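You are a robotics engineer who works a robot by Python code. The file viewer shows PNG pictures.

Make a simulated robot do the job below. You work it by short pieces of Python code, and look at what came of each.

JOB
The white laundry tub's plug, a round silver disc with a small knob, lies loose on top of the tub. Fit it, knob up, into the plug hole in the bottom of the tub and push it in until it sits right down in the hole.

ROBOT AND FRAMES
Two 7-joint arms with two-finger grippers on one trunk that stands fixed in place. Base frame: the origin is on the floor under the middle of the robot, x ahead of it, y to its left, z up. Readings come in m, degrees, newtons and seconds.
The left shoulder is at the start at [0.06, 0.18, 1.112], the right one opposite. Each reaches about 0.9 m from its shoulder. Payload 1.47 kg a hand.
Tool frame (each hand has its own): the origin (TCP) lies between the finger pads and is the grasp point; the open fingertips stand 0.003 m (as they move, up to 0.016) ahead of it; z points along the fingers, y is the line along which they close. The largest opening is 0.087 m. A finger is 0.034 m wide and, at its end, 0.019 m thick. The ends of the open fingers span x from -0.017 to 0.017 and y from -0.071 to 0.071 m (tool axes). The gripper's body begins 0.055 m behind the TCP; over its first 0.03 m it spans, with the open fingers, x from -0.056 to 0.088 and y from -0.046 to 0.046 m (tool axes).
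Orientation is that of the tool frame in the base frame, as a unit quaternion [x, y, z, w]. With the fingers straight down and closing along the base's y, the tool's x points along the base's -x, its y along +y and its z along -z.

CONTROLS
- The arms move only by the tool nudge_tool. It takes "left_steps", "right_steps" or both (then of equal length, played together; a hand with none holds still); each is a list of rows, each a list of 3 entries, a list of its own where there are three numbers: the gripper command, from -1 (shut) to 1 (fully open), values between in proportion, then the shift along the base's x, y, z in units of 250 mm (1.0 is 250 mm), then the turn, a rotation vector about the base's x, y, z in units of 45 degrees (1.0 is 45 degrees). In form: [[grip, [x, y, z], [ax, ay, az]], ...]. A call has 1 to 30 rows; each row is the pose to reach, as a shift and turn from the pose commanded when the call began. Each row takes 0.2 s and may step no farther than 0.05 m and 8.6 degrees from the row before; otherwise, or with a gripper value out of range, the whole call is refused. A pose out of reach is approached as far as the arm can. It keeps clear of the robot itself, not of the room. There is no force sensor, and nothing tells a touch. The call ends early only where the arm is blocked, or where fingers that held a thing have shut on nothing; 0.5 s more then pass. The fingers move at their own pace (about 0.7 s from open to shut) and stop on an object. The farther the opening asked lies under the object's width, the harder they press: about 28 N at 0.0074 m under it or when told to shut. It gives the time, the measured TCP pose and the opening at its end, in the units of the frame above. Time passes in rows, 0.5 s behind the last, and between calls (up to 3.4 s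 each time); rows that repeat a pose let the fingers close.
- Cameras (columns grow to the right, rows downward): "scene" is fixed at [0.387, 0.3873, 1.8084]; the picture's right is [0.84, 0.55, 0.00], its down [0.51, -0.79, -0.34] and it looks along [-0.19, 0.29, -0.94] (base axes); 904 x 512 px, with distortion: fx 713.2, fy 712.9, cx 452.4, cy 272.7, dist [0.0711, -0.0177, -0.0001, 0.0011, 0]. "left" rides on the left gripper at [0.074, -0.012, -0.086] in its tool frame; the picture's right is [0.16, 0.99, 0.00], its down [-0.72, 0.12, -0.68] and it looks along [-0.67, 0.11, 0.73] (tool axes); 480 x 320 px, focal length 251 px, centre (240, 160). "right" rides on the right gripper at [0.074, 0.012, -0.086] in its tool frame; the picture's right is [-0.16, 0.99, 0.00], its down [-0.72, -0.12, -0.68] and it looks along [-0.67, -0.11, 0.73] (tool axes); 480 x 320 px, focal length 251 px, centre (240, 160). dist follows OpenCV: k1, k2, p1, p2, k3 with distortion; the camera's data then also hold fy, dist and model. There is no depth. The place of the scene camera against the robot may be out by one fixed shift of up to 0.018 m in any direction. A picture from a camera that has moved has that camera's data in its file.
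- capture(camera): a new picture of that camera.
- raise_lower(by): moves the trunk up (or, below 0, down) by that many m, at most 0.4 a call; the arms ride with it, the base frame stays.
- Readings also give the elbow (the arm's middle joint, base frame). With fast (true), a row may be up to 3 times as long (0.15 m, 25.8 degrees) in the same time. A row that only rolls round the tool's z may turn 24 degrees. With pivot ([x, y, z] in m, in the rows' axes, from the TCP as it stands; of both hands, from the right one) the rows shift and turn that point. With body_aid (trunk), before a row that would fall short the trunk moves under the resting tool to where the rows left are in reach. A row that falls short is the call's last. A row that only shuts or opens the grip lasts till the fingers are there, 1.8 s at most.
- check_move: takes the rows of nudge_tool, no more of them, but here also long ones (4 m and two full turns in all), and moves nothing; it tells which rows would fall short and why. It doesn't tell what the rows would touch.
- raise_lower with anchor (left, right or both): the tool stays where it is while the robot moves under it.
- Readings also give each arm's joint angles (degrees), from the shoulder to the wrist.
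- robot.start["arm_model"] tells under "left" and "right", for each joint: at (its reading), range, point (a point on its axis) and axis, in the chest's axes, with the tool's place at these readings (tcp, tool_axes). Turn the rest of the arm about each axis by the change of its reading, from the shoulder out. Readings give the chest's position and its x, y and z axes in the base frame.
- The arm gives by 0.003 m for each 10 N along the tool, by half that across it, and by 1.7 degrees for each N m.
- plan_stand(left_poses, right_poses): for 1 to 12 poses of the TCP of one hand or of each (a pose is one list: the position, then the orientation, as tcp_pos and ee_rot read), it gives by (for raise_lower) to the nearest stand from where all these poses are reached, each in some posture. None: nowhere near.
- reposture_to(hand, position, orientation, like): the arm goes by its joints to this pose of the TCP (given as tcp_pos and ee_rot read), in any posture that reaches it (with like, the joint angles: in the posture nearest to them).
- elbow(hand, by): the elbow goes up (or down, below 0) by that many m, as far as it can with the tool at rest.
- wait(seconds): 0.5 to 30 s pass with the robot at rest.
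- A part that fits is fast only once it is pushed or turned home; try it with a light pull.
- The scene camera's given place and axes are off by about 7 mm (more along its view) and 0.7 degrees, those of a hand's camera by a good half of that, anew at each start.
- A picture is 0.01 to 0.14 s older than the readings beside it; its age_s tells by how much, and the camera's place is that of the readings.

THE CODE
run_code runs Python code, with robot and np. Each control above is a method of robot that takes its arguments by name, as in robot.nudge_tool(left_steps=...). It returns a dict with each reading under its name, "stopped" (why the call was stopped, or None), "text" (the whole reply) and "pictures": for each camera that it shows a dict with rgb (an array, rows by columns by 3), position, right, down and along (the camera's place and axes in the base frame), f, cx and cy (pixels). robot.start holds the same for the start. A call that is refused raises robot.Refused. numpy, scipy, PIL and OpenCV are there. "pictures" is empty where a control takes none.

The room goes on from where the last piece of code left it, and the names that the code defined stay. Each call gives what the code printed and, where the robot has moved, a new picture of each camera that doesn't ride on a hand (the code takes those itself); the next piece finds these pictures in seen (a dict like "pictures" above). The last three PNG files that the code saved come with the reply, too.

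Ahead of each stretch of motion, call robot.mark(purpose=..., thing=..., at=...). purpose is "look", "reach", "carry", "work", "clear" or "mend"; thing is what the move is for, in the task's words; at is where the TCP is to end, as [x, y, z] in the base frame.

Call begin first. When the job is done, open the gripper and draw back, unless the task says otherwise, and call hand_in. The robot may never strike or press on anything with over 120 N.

Request:
begin()

```text
The code runs in /workdir/runs/start0.
time_s: 0.0
left_tcp_pos: [0.3052, 0.4707, 1.0677]
left_ee_rot: [0.0, 1.0, 0.0, 0.0]
left_opening: 0.0869
left_joint angles: [41.0, -3.1, -1.1, 121.5, -19.6, 49.5, -30.9]
left_elbow: [0.074, 0.3173, 1.4529]
right_tcp_pos: [0.4603, 0.0687, 1.1675]
right_ee_rot: [0.001, 1.0, 0.0, 0.0]
right_opening: 0.087
right_joint angles: [-36.8, 29.1, 2.3, 94.4, -17.6, 70.4, 46.9]
right_elbow: [0.2291, -0.1651, 1.4372]
trunk travel left (down, up): [-0.112, 0.118]
chest position: [0.0302, -0.0001, 1.1122]
chest axes: [[1.0, 0.0002, 0.0], [-0.0002, 1.0, 0.0], [0.0, 0.0, 1.0]]
at 0 s; pictures: scene
```

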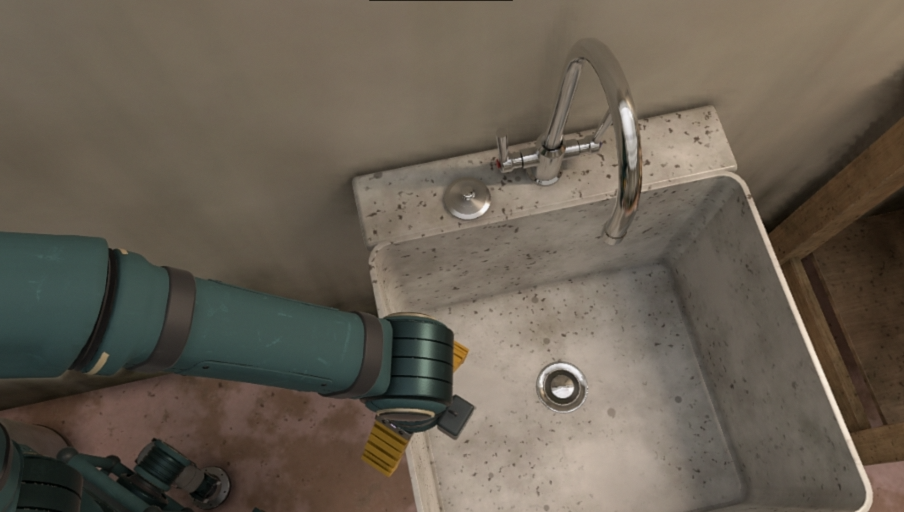

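```python
from PIL import Image
import json
s=robot.start
for k,v in s.items():
    if k not in ('pictures',): print(k, v)
print({k:v for k,v in s['pictures']['scene'].items() if k!='rgb'})
S0=s['pictures']['scene']
Image.fromarray(S0['rgb']).crop((400,100,700,440)).resize((1200,1360),Image.LANCZOS).save('s.png')
L0=robot.capture(camera='left')['pictures']['left']
R0=robot.capture(camera='right')['pictures']['right']
print({k:v for k,v in L0.items() if k!='rgb'})
Image.fromarray(L0['rgb']).resize((960,640),Image.LANCZOS).save('l.png')
Image.fromarray(R0['rgb']).resize((960,640),Image.LANCZOS).save('r.png')
```

```text
stopped None
text time_s: 0.0
left_tcp_pos: [0.3052, 0.4707, 1.0677]
left_ee_rot: [0.0, 1.0, 0.0, 0.0]
left_opening: 0.0869
left_joint angles: [41.0, -3.1, -1.1, 121.5, -19.6, 49.5, -30.9]
left_elbow: [0.074, 0.3173, 1.4529]
right_tcp_pos: [0.4603, 0.0687, 1.1675]
right_ee_rot: [0.001, 1.0, 0.0, 0.0]
right_opening: 0.087
right_joint angles: [-36.8, 29.1, 2.3, 94.4, -17.6, 70.4, 46.9]
right_elbow: [0.2291, -0.1651, 1.4372]
trunk travel left (down, up): [-0.112, 0.118]
chest position: [0.0302, -0.0001, 1.1122]
chest axes: [[1.0, 0.0002, 0.0], [-0.0002, 1.0, 0.0], [0.0, 0.0, 1.0]]
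time_s 0.0
left_tcp_pos [0.3052, 0.4707, 1.0677]
left_ee_rot [0.0, 1.0, 0.0, 0.0]
left_opening 0.0869
left_joint angles [41.0, -3.1, -1.1, 121.5, -19.6, 49.5, -30.9]
left_elbow [0.074, 0.3173, 1.4529]
right_tcp_pos [0.4603, 0.0687, 1.1675]
right_ee_rot [0.001, 1.0, 0.0, 0.0]
right_opening 0.087
right_joint angles [-36.8, 29.1, 2.3, 94.4, -17.6, 70.4, 46.9]
right_elbow [0.2291, -0.1651, 1.4372]
trunk travel left (down, up) [-0.112, 0.118]
chest position [0.0302, -0.0001, 1.1122]
chest axes [[1.0, 0.0002, 0.0], [-0.0002, 1.0, 0.0], [0.0, 0.0, 1.0]]
arm_model {'left': {'at': [41.0, -3.09, -1.12, 121.54, -19.63, 49.49, -30.87], 'range': [[-129.0, 129.0], [-84.0, 118.0], [-147.0, 147.0], [2.0, 147.0], [-164.0, 164.0], [-115.0, 115.0], [-172.0, 172.0]], 'point': [[0.03, 0.1229, -0.1556], [0.03, 0.1797, 0.0], [0.0256, 0.2135, 0.1038], [0.043, 0.3165, 0.3391], [0.1264, 0.3811, 0.2962], [0.2755, 0.4702, 0.1478], [0.2755, 0.4702, 0.0778]], 'axis': [[0.0, 0.3429, 0.9394], [-0.6561, 0.7089, -0.2588], [0.0407, -0.3092, -0.9501], [-0.6707, 0.6964, -0.2553], [-0.6526, -0.3902, 0.6496], [-0.5132, 0.8583, 0.0001], [0.0001, 0.0, 1.0]], 'slides': [False, False, False, False, False, False, False], 'tcp': [0.2755, 0.4702, -0.0446], 'tool_axes': [[-1.0, -0.0001, 0.0001], [-0.0001, 1.0, 0.0], [-0.0001, 0.0, -1.0]]}, 'right': {'at': [-36.82, 29.08, 2.27, 94.4, -17.63, 70.38, 46.9], 'range': [[-129.0, 129.0], [-84.0, 118.0], [-147.0, 147.0], [2.0, 147.0], [-164.0, 164.0], [-115.0, 115.0], [-172.0, 172.0]], 'point': [[0.03, -0.1229, -0.1556], [0.03, -0.1797, 0.0], [0.0725, -0.1825, 0.1006], [0.197, -0.1634, 0.3252], [0.2826, -0.0884, 0.3228], [0.4297, 0.0688, 0.2461], [0.4297, 0.0688, 0.1761]], 'axis': [[0.0, 0.3429, -0.9394], [-0.5993, 0.752, 0.2745], [0.3891, -0.0261, 0.9209], [-0.6265, 0.7253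, 0.2852], [0.6435, 0.6879, -0.3358], [-0.7303, 0.6831, 0.0], [0.0, 0.0, -1.0]], 'slides': [False, False, False, False, False, False, False], 'tcp': [0.4297, 0.0688, 0.0537], 'tool_axes': [[-1.0, -0.0001, 0.0], [-0.0001, 1.0, 0.0], [0.0, 0.0, -1.0]]}}
{'position': array([0.387 , 0.3873, 1.8084]), 'right': array([0.8371, 0.547 , 0.    ]), 'down': array([ 0.5142, -0.7868, -0.3415]), 'along': array([-0.1868,  0.2858, -0.9399]), 'f': 713.2, 'cx': 452.4, 'cy': 272.7, 'fy': 712.9, 'dist': array([ 0.0711, -0.0177, -0.0001,  0.0011,  0.    ]), 'model': 'radial', 'age_s': 0.092}
{'position': array([0.2326, 0.4578, 1.154 ]), 'right': array([-1.573e-01,  9.876e-01,  4.000e-04]), 'down': array([0.7233, 0.1149, 0.6809]), 'along': array([ 0.6724,  0.1074, -0.7324]), 'f': 251.2, 'cx': 240.0, 'cy': 160.0, 'age_s': 0.019}
at 0 s; pictures: s.png, l.png, r.png
```

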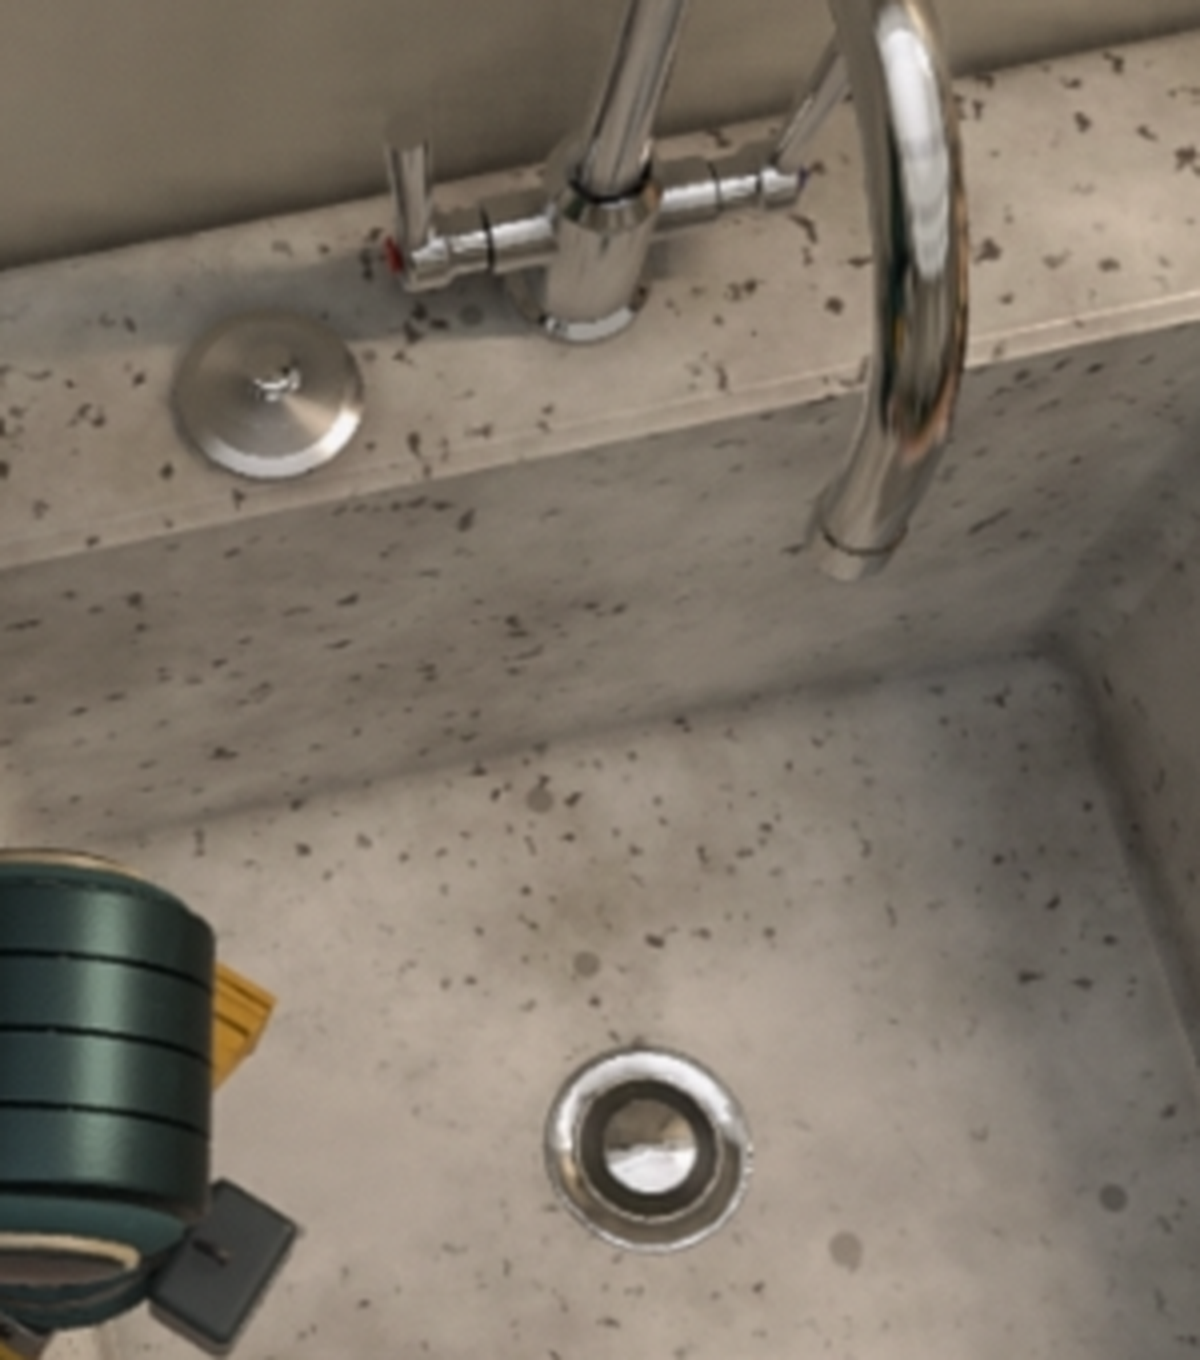

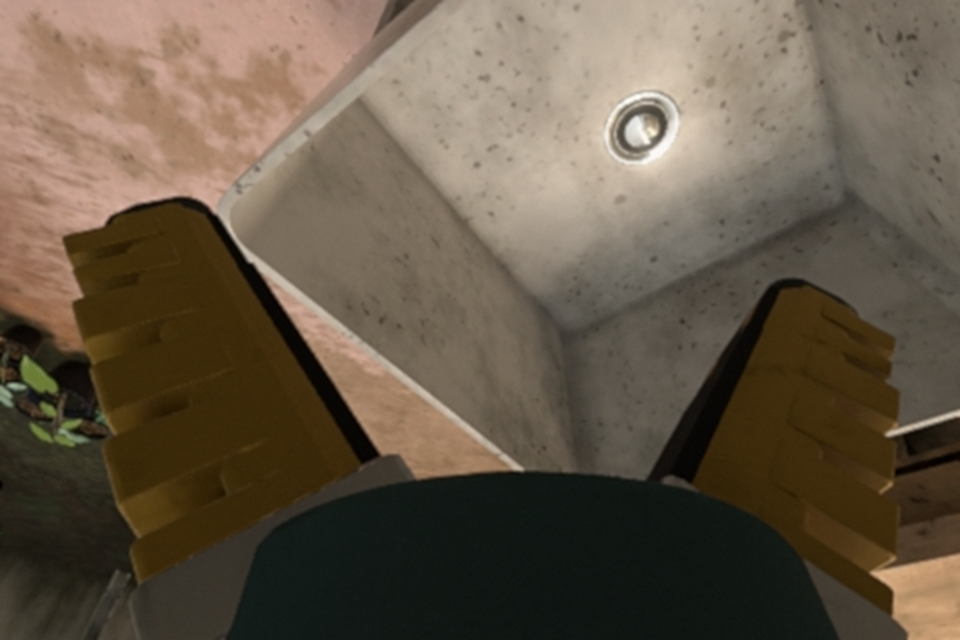

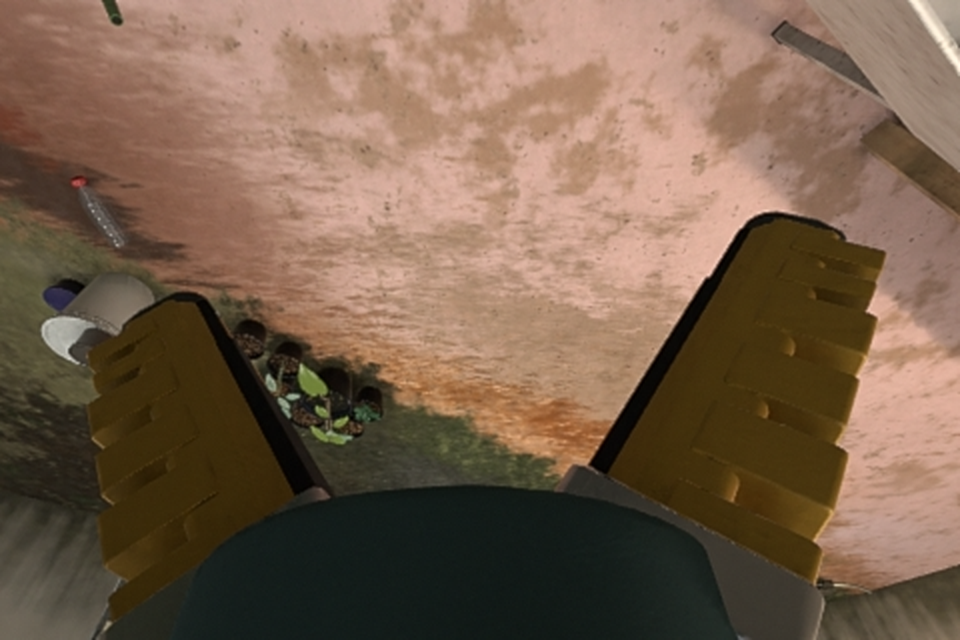

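```python
import cv2
from scipy.spatial.transform import Rotation as Rot
def ray(P,u,v):
    if 'dist' in P:
        K=np.array([[P['f'],0,P['cx']],[0,P.get('fy',P['f']),P['cy']],[0,0,1]])
        x,y=cv2.undistortPoints(np.array([[[u,v]]],float),K,np.array(P['dist'],float))[0,0]
    else:
        x=(u-P['cx'])/P['f'];y=(v-P['cy'])/P['f']
    d=np.array(P['along'])+x*np.array(P['right'])+y*np.array(P['down'])
    return np.array(P['position']),d/np.linalg.norm(d)
def proj(P,X):
    X=np.atleast_2d(X)-np.array(P['position'])
    c=np.stack([X@np.array(P['right']),X@np.array(P['down']),X@np.array(P['along'])],1)
    K=np.array([[P['f'],0,P['cx']],[0,P.get('fy',P['f']),P['cy']],[0,0,1]])
    return cv2.projectPoints(c,np.zeros(3),np.zeros(3),K,np.array(P.get('dist',np.zeros(5)),float))[0][:,0]
def tri(*rs):
    A=np.zeros((3,3));b=np.zeros(3)
    for o,d in rs:
        M=np.eye(3)-np.outer(d,d);A+=M;b+=M@o
    X=np.linalg.solve(A,b)
    return X,[float(np.linalg.norm(np.cross(X-o,d))) for o,d in rs]
def atz(P,u,v,z):
    o,d=ray(P,u,v);return o+d*(z-o[2])/d[2]
np.set_printoptions(precision=4,suppress=True)
print('hole',tri(ray(S0,562.3,387),ray(L0,321,63.5)))
print('floor corner back right',tri(ray(S0,664,262),ray(L0,424,99)))
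print('floor corner front right',tri(ray(S0,747,503),ray(L0,282,167)))
for z in (0.8,0.85,0.9,0.95):
    print(z,'plug',atz(S0,467,199,z),np.linalg.norm(atz(S0,443.5,199,z)-atz(S0,490.7,199,z)),'corners',atz(S0,371,250,z),atz(S0,742,173,z),atz(S0,872,500,z),atz(S0,353,177,z), 'L corner',atz(L0,109,102,z))
def crop(P,box,k,name):
    im=Image.fromarray(P['rgb']).crop(box);im=im.resize((im.width*k,im.height*k),Image.BICUBIC);im.save(name)
crop(S0,(430,160,510,240),12,'s.png')
crop(S0,(522,347,602,427),12,'s2.png')
crop(L0,(291,33,351,93),14,'l.png')
```

```text
hole (array([0.4186, 0.6743, 0.6095]), [0.007577866383119164, 0.0075778663831191])
floor corner back right (array([0.4644, 0.9745, 0.59  ]), [0.01353402151613355, 0.013534021516133605])
floor corner front right (array([0.7528, 0.6794, 0.5967]), [0.006012889048928697, 0.006012889048928305])
0.8 plug [0.1386 0.8089 0.8   ] 0.07369041079398139 corners [0.0628 0.657  0.8   ] [0.4746 1.0803 0.8   ] [0.8222 0.7292 0.8   ] [-0.0326  0.7426  0.8   ] L corner [0.4663 0.2851 0.8   ]
0.85 plug [0.151 0.788 0.85 ] 0.07003658241268533 corners [0.0789 0.6436 0.85  ] [0.4703 1.0459 0.85  ] [0.8006 0.7122 0.85  ] [-0.0118  0.725   0.85  ] L corner [0.4333 0.3095 0.85  ]
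0.9 plug [0.1633 0.7671 0.9   ] 0.06638275403138913 corners [0.095  0.6302 0.9   ] [0.4659 1.0116 0.9   ] [0.779  0.6953 0.9   ] [0.009  0.7074 0.9   ] L corner [0.4003 0.3339 0.9   ]
0.95 plug [0.1756 0.7462 0.95  ] 0.06272892565009289 corners [0.1111 0.6169 0.95  ] [0.4616 0.9772 0.95  ] [0.7575 0.6783 0.95  ] [0.0298 0.6898 0.95  ] L corner [0.3673 0.3583 0.95  ]
at 0 s; pictures: s.png, s2.png, l.png
```

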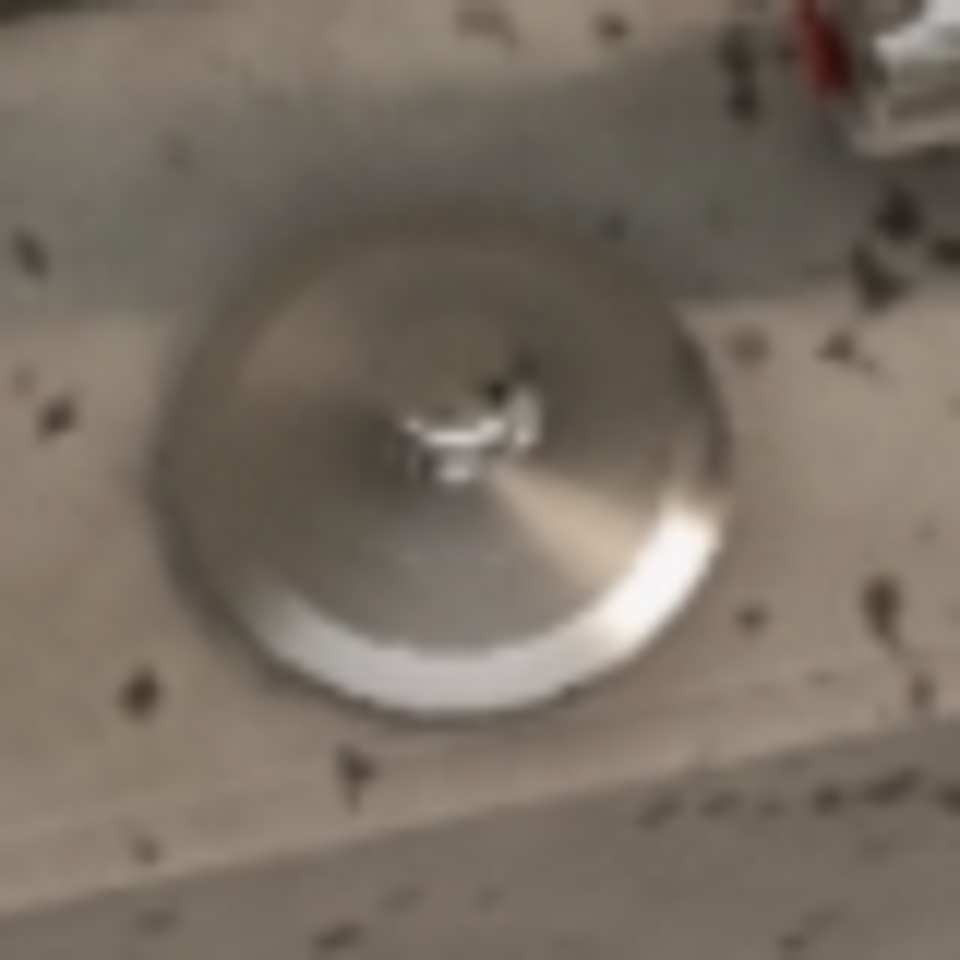

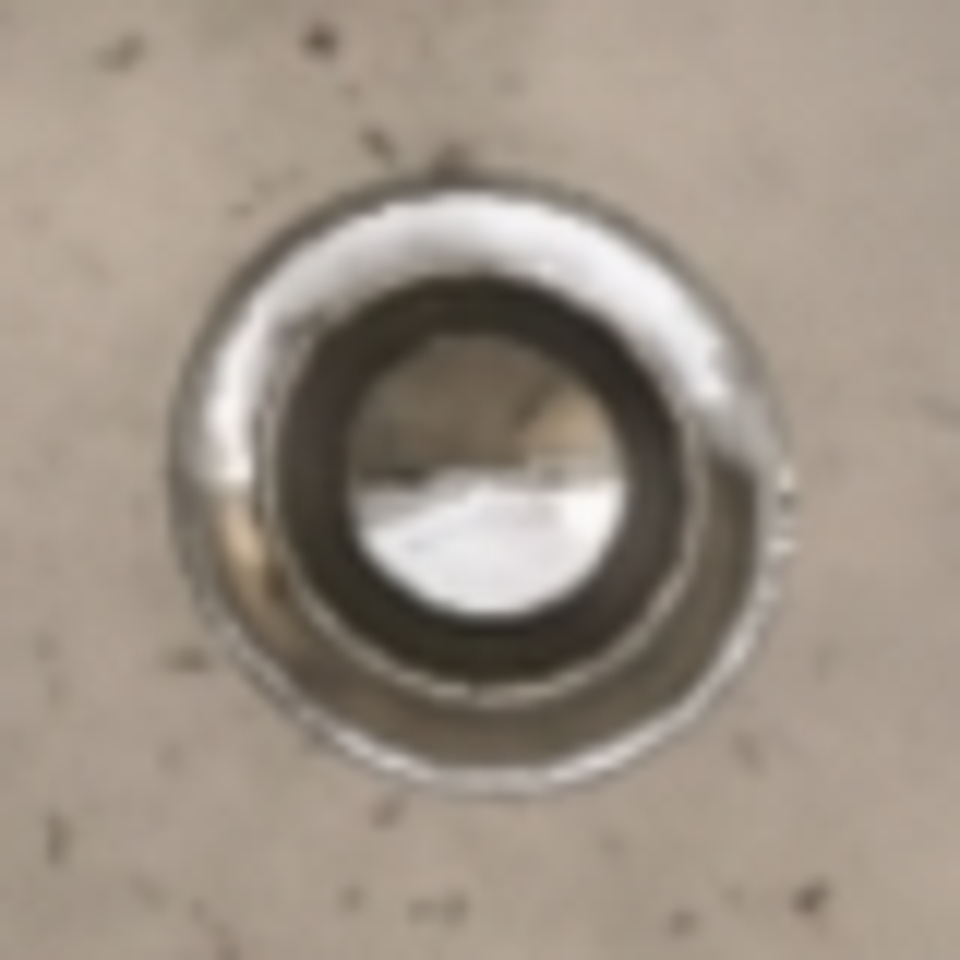

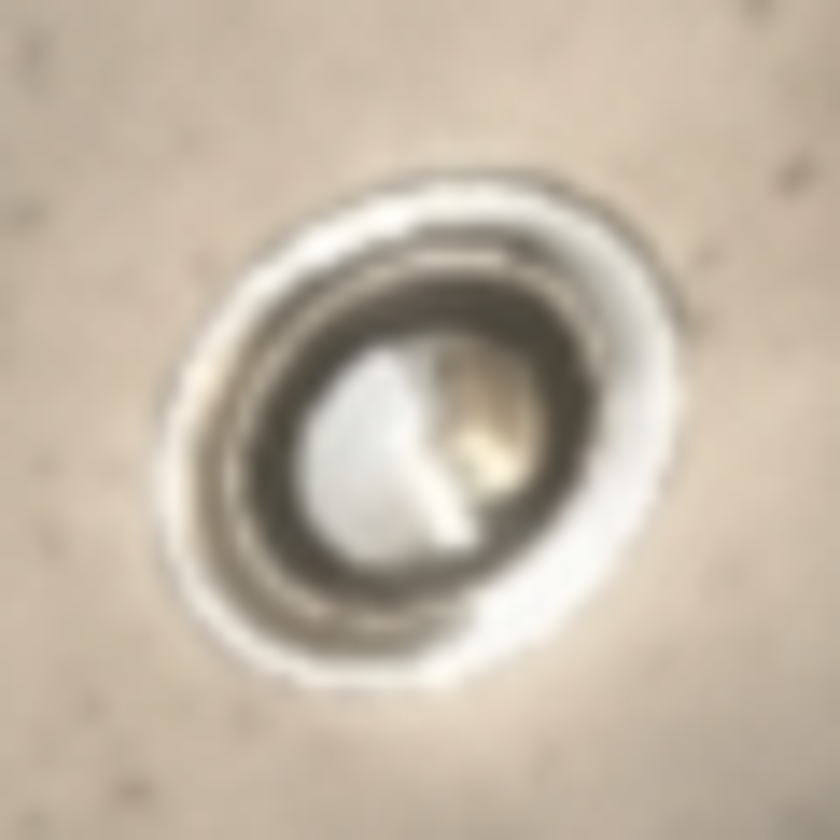

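```python
crop(S0,(340,230,500,512),5,'s.png')
crop(L0,(90,0,290,140),6,'l.png')
crop(S0,(470,20,670,260),5,'s2.png')
```

```text
at 0 s; pictures: s.png, l.png, s2.png
```

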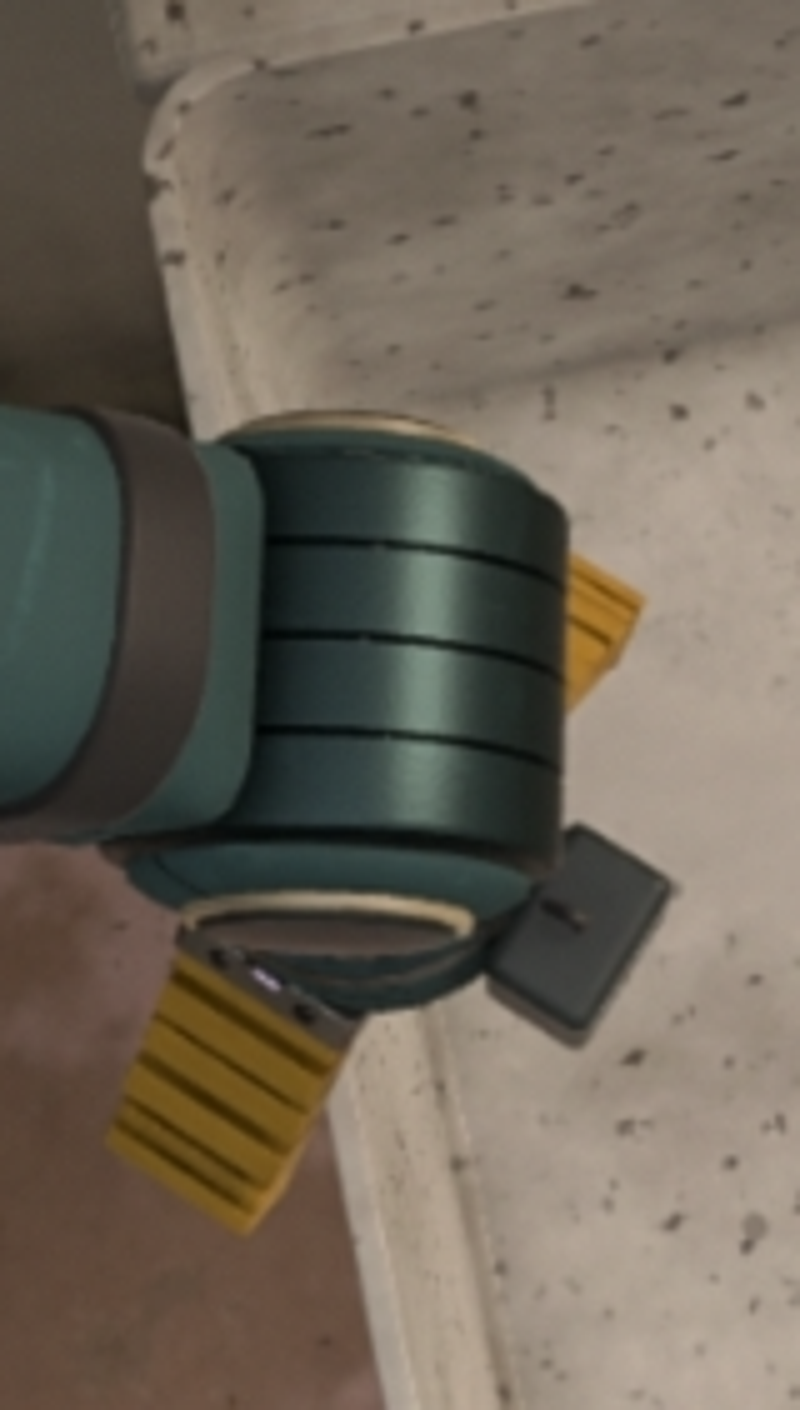

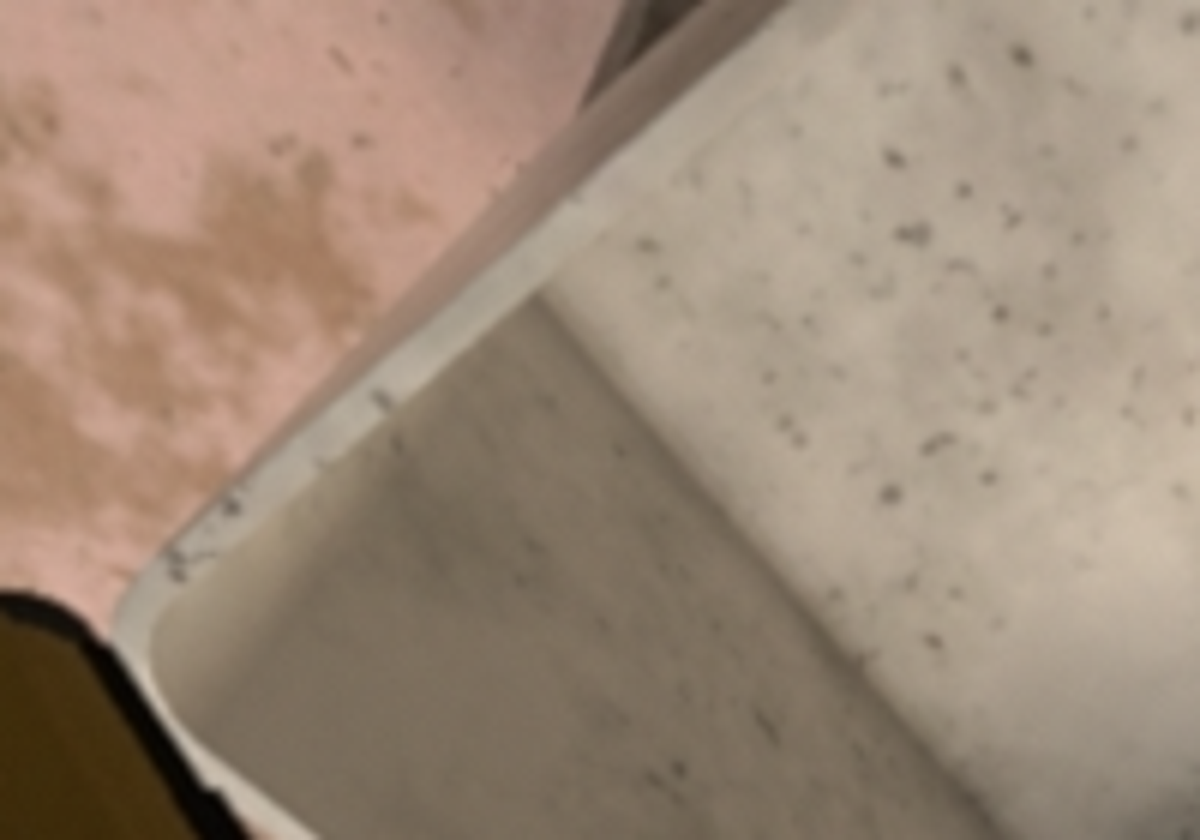

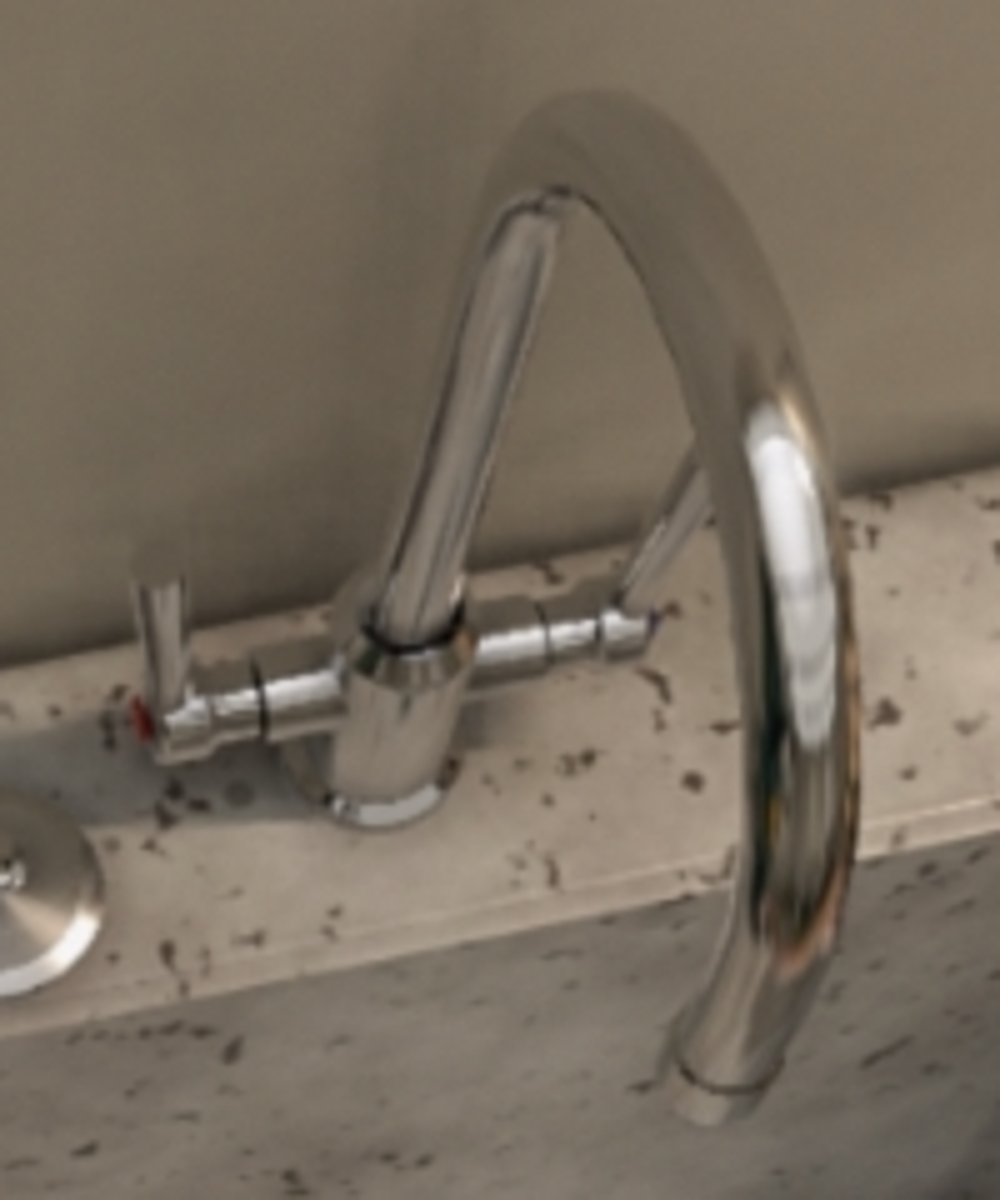

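```python
a_=atz(S0,712,105,0.9)-atz(S0,353,177,0.9); a_/=np.linalg.norm(a_)
A=a_.copy(); N=np.array([A[1],-A[0],0]); print(A,N,np.degrees(np.arctan2(A[1],A[0])))
def an(X): return np.array([X@A,X@N,X[2]])
for z in (0.8,0.85,0.9,0.95):
    print(z,'left rim outer: scene',an(atz(S0,370,275,z)),an(atz(S0,417,511,z)),'hand',an(atz(L0,222,0,z)),an(atz(L0,113,97,z)))
    print('   right rim: scene',an(atz(S0,752,200,z)),an(atz(S0,866,480,z)),'hand',an(atz(L0,446,215.5,z)),an(atz(L0,478,206,z)))
for z in (0.87,0.9):
    print('plug',an(atz(S0,466.7,198.5,z+0.015)),'wall',an(atz(S0,353,177,z)),'tap base',an(atz(S0,545,171,z)),'ledge front',an(atz(S0,470,227,z)))
    b=an(atz(S0,545,171,z))
    def onplane(P,u,v,n,c):
        o,d=ray(P,u,v);return o+d*(c-o@n)/(d@n)
    for nm,uv in dict(red=(498,164),lever_top=(501,133),rlever=(598,144),neck=(575,65)).items(): print(nm,an(onplane(S0,*uv,N,b[1])))
    for uv in [(590,47),(615,80),(628,130),(631,180),(614,238)]: print('spout',an(onplane(S0,*uv,A,b[0])))
print('hole',an(np.array([0.4186,0.6743,0.6095])))
print('shoulder',an(np.array([0.06,0.18,1.112])),'elbow',an(np.array(s['left_elbow'])),'tcp',an(np.array(s['left_tcp_pos'])))
```

```text
[0.6981 0.716  0.    ] [ 0.716  -0.6981  0.    ] 45.72679175771641
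0.8 left rim outer: scene [ 0.5055 -0.3741  0.8   ] [ 0.5075 -0.0312  0.8   ] hand [ 0.5295 -0.0968  0.8   ] [0.5282 0.1221 0.8   ]
   right rim: scene [ 1.1034 -0.3668  0.8   ] [1.0992 0.0548 0.8   ] hand [ 1.1998 -0.2471  0.8   ] [ 1.2011 -0.3123  0.8   ]
0.85 left rim outer: scene [ 0.5076 -0.3553  0.85  ] [ 0.5095 -0.0293  0.85  ] hand [ 0.5239 -0.1048  0.85  ] [0.5228 0.0833 0.85  ]
   right rim: scene [ 1.0759 -0.3483  0.85  ] [1.0719 0.0524 0.85  ] hand [ 1.0995 -0.2338  0.85  ] [ 1.1007 -0.2898  0.85  ]
0.9 left rim outer: scene [ 0.5097 -0.3364  0.9   ] [ 0.5114 -0.0275  0.9   ] hand [ 0.5184 -0.1127  0.9   ] [0.5174 0.0444 0.9   ]
   right rim: scene [ 1.0483 -0.3298  0.9   ] [1.0445 0.05   0.9   ] hand [ 0.9993 -0.2205  0.9   ] [ 1.0003 -0.2673  0.9   ]
0.95 left rim outer: scene [ 0.5118 -0.3175  0.95  ] [ 0.5134 -0.0256  0.95  ] hand [ 0.5128 -0.1206  0.95  ] [0.5121 0.0055 0.95  ]
   right rim: scene [ 1.0207 -0.3112  0.95  ] [1.0172 0.0476 0.95  ] hand [ 0.8991 -0.2072  0.95  ] [ 0.8999 -0.2448  0.95  ]
plug [ 0.6649 -0.4265  0.885 ] wall [ 0.5116 -0.5037  0.87  ] tap base [ 0.7892 -0.4519  0.87  ] ledge front [ 0.6614 -0.3885  0.87  ]
red [ 0.7149 -0.4519  0.9212]
lever_top [ 0.7137 -0.4519  1.0038]
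rlever [ 0.8597 -0.4519  0.9205]
neck [ 0.7923 -0.4519  1.1211]
spout [ 0.7892 -0.4247  1.1883]
spout [ 0.7892 -0.3599  1.2214]
spout [ 0.7892 -0.3097  1.2116]
spout [ 0.7892 -0.2732  1.178 ]
spout [ 0.7892 -0.2544  1.0748]
plug [ 0.6611 -0.4124  0.915 ] wall [ 0.5128 -0.4874  0.9   ] tap base [ 0.7815 -0.4372  0.9   ] ledge front [ 0.6577 -0.3759  0.9   ]
red [ 0.7096 -0.4372  0.9495]
lever_top [ 0.7084 -0.4372  1.0295]
rlever [ 0.8498 -0.4372  0.9489]
neck [ 0.7844 -0.4372  1.1431]
spout [ 0.7815 -0.4109  1.2081]
spout [ 0.7815 -0.3482  1.2401]
spout [ 0.7815 -0.2996  1.2307]
spout [ 0.7815 -0.2642  1.1981]
spout [ 0.7815 -0.246   1.0983]
hole [ 0.775  -0.171   0.6095]
shoulder [ 0.1708 -0.0827  1.112 ] elbow [ 0.2789 -0.1685  1.4529] tcp [ 0.5501 -0.1101  1.0677]
at 0 s; pictures: none, as the robot has not moved
```

```python
from scipy.spatial.transform import Slerp
from scipy.interpolate import CubicSpline, PchipInterpolator
def B(a,n,z): return a*A+n*N+np.array([0,0,z])
R_down=Rot.from_quat([0,1,0,0])
def Ryaw(d): return Rot.from_euler('z',d,degrees=True)*R_down
cmd=dict(p=np.array(s['left_tcp_pos']),R=R_down,g=1.0)
def g_of(w): return 2*w/0.087-1
def make_rows(pts,R=None,g=None,n=None,vmax=0.042,gfrac=(0,0.7)):
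    P=np.array([cmd['p']]+[np.array(p,float) for p in pts])
    R=cmd['R'] if R is None else R; g=cmd['g'] if g is None else g
    d=np.r_[0,np.cumsum(np.maximum(np.linalg.norm(np.diff(P,axis=0),axis=1),1e-6))]
    f=PchipInterpolator(d,P,axis=0)
    tt=np.linspace(0,d[-1],400);Q=f(tt);L=np.r_[0,np.cumsum(np.linalg.norm(np.diff(Q,axis=0),axis=1)+1e-12)]
    rv=(R*cmd['R'].inv()).as_rotvec(degrees=True)
    if n is None: n=int(max(3,np.ceil(1.5*L[-1]/vmax),np.ceil(1.5*np.linalg.norm(rv)/8)))
    rows=[]
    for i in range(1,n+1):
        t=i/n;u=t*t*(3-2*t)
        p=f(np.interp(u*L[-1],L,tt))
        gu=np.clip((t-gfrac[0])/(gfrac[1]-gfrac[0]),0,1)
        rows.append([float(cmd['g']+(g-cmd['g'])*gu),((p-cmd['p'])/0.25).tolist(),(rv*u/45).tolist()])
    return rows,dict(p=P[-1],R=R,g=g)
def go(pts,R=None,g=None,**k):
    rows,c=make_rows(pts,R,g,**k)
    r=robot.nudge_tool(left_steps=rows); cmd.update(c)
    print('\n'.join(l for l in r['text'].split('\n') if not l.startswith(('right','chest axes')))); print('stopped',r['stopped'],'cmd',cmd['p'])
    return r
Rg=Ryaw(28)
def row_to(p,R,g=0): return [g,((np.array(p)-cmd['p'])/0.25).tolist(),((R*cmd['R'].inv()).as_rotvec(degrees=True)/45).tolist()]
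route=[B(0.645,-0.405,1.0),B(0.665,-0.4265,0.905),B(0.66,-0.42,0.95),B(0.67,-0.25,0.93),B(0.78,-0.171,0.72),B(0.78,-0.171,0.615)]
print(robot.check_move(left_steps=[row_to(p,Rg) for p in route])['text'])
print(robot.plan_stand(left_poses=[list(p)+list(Rg.as_quat()) for p in route])['text'])
```

```text
every row is in reach
by: -0.1
at 0 s; pictures: scene
```

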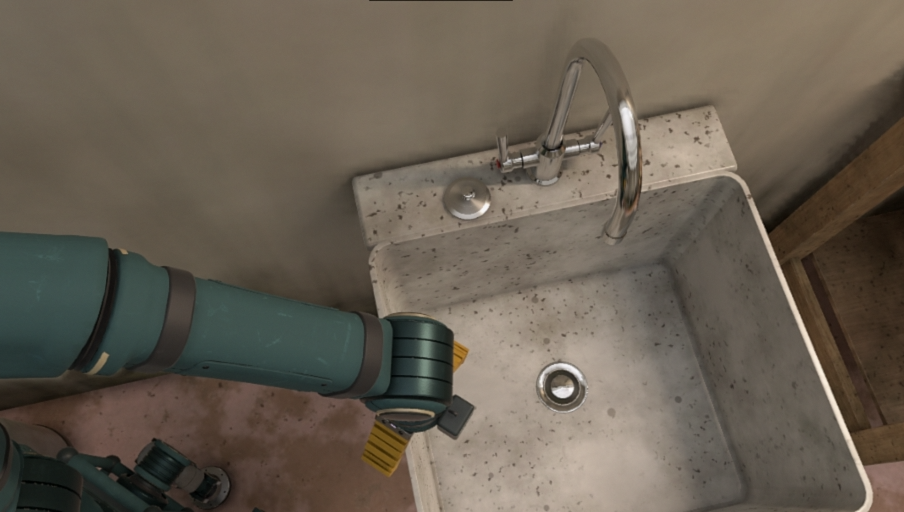

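```python
pre=B(0.645,-0.405,0.99)
robot.mark(purpose='reach',thing="the tub's plug",at=pre.tolist())
r=robot.raise_lower(by=-0.07); print(r['text'])
cmd['p']=cmd['p']+np.array([0,0,-0.07])
if r['stopped'] is None:
    L1=robot.capture(camera='left')['pictures']['left']; r1=r
    r2=go([pre],R=Rg,g=g_of(0.04))
    L2=robot.capture(camera='left')['pictures']['left']
    crop(L2,(0,0,480,320),3,'l.png')
```

```text
time_s: 1.4
left_tcp_pos: [0.3067, 0.47, 0.9997]
left_ee_rot: [0.0, 1.0, 0.0, 0.0]
left_opening: 0.0869
left_joint angles: [40.0, -3.2, -2.0, 121.5, -19.7, 49.7, -30.8]
left_elbow: [0.0725, 0.3191, 1.3832]
right_tcp_pos: [0.4595, 0.0696, 1.0976]
right_ee_rot: [0.001, 1.0, 0.0, 0.0]
right_opening: 0.087
right_joint angles: [-36.9, 29.1, 2.3, 94.4, -17.6, 70.4, 46.9]
right_elbow: [0.2301, -0.1648, 1.3677]
trunk travel left (down, up): [-0.042, 0.188]
chest position: [0.0299, -0.0011, 1.0426]
chest axes: [[1.0, 0.0, 0.0001], [0.0, 1.0, 0.0], [-0.0001, 0.0, 1.0]]
time_s: 4.2
left_tcp_pos: [0.1603, 0.7441, 0.989]
left_ee_rot: [-0.243, 0.97, -0.003, -0.002]
left_opening: 0.0411
left_joint angles: [63.6, 20.1, -20.2, 78.2, 4.2, 63.3, -54.6]
left_elbow: [0.1188, 0.43, 1.3009]
left joints allow a turn about the tool's z of: [130.0, -260.0]
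trunk travel left (down, up): [-0.042, 0.188]
chest position: [0.0301, -0.0009, 1.0425]
stopped None cmd [0.1603 0.7446 0.99  ]
at 4 s; pictures: scene, l.png
```

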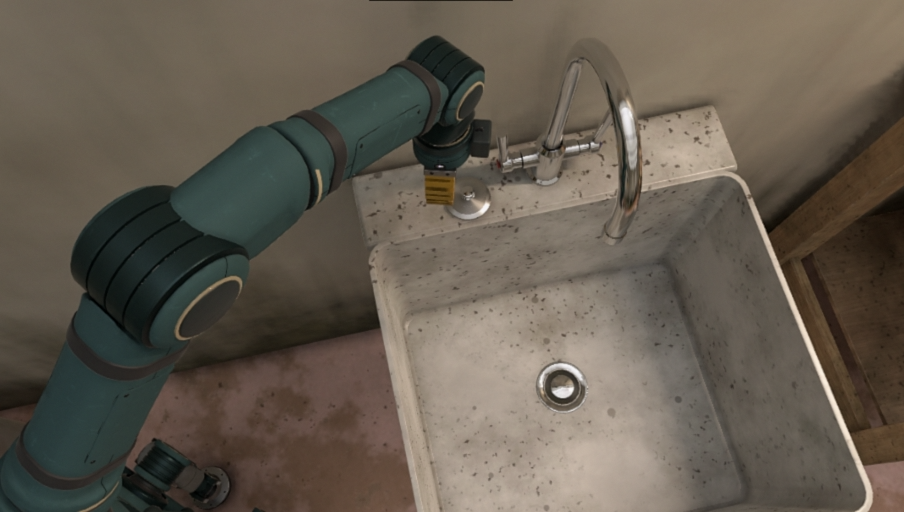

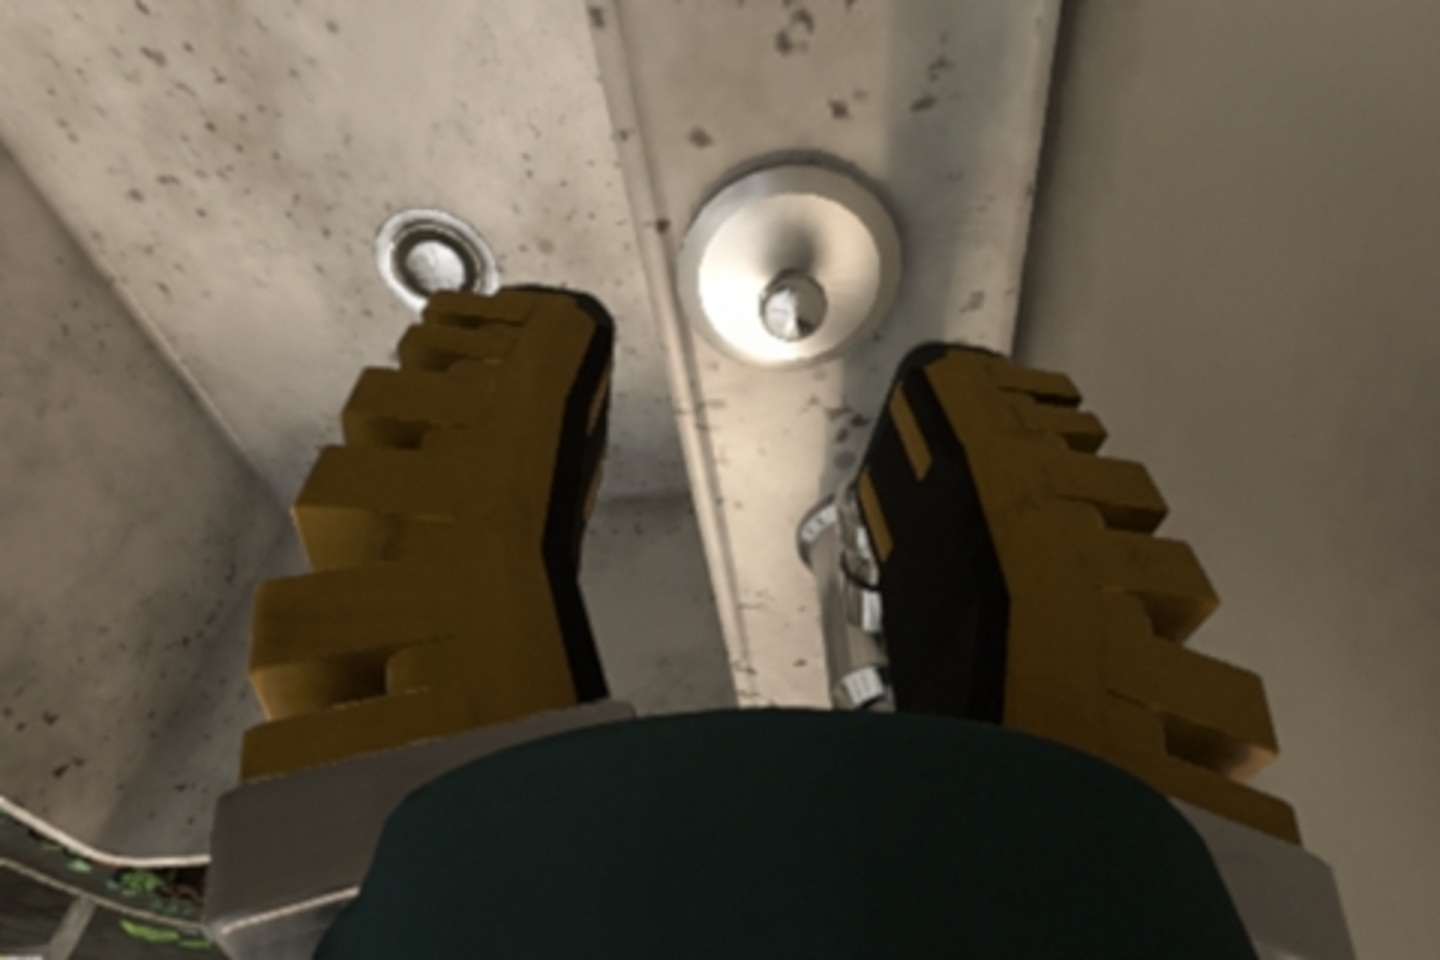

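```python
S2=seen['scene']
def avgcap(cam,n=6):
    Ps=[robot.capture(camera=cam)['pictures'][cam] for _ in range(n)]
    P=dict(Ps[-1]);P['rgb']=np.mean([p['rgb'] for p in Ps],0).round().astype(np.uint8);return P
L2=avgcap('left');S2=avgcap('scene')
def rect(P,z,ar,nr,res):
    aa,nn=np.meshgrid(np.arange(*ar,res),np.arange(*nr,res))
    X=aa.reshape(-1,1)*A+nn.reshape(-1,1)*N+np.array([0,0,z])
    uv=proj(P,X).reshape(aa.shape+(2,)).astype(np.float32)
    return cv2.remap(P['rgb'],uv[...,0],uv[...,1],cv2.INTER_CUBIC),uv
ims=[rect(P,0.87,(0.56,0.90),(-0.53,-0.36),0.0004)[0] for P in (S0,L2)]
Image.fromarray(np.vstack(ims)).save('a.png')
ims=[rect(P,0.60,(0.52,1.08),(-0.40,0.08),0.001)[0] for P in (S2,L0,L1,L2)]
Image.fromarray(np.vstack([np.hstack(ims[:2]),np.hstack(ims[2:])])).save('b.png')
crop(L2,(215,40,315,135),10,'l.png')
```

```text
at 4 s; pictures: a.png, b.png, l.png
```

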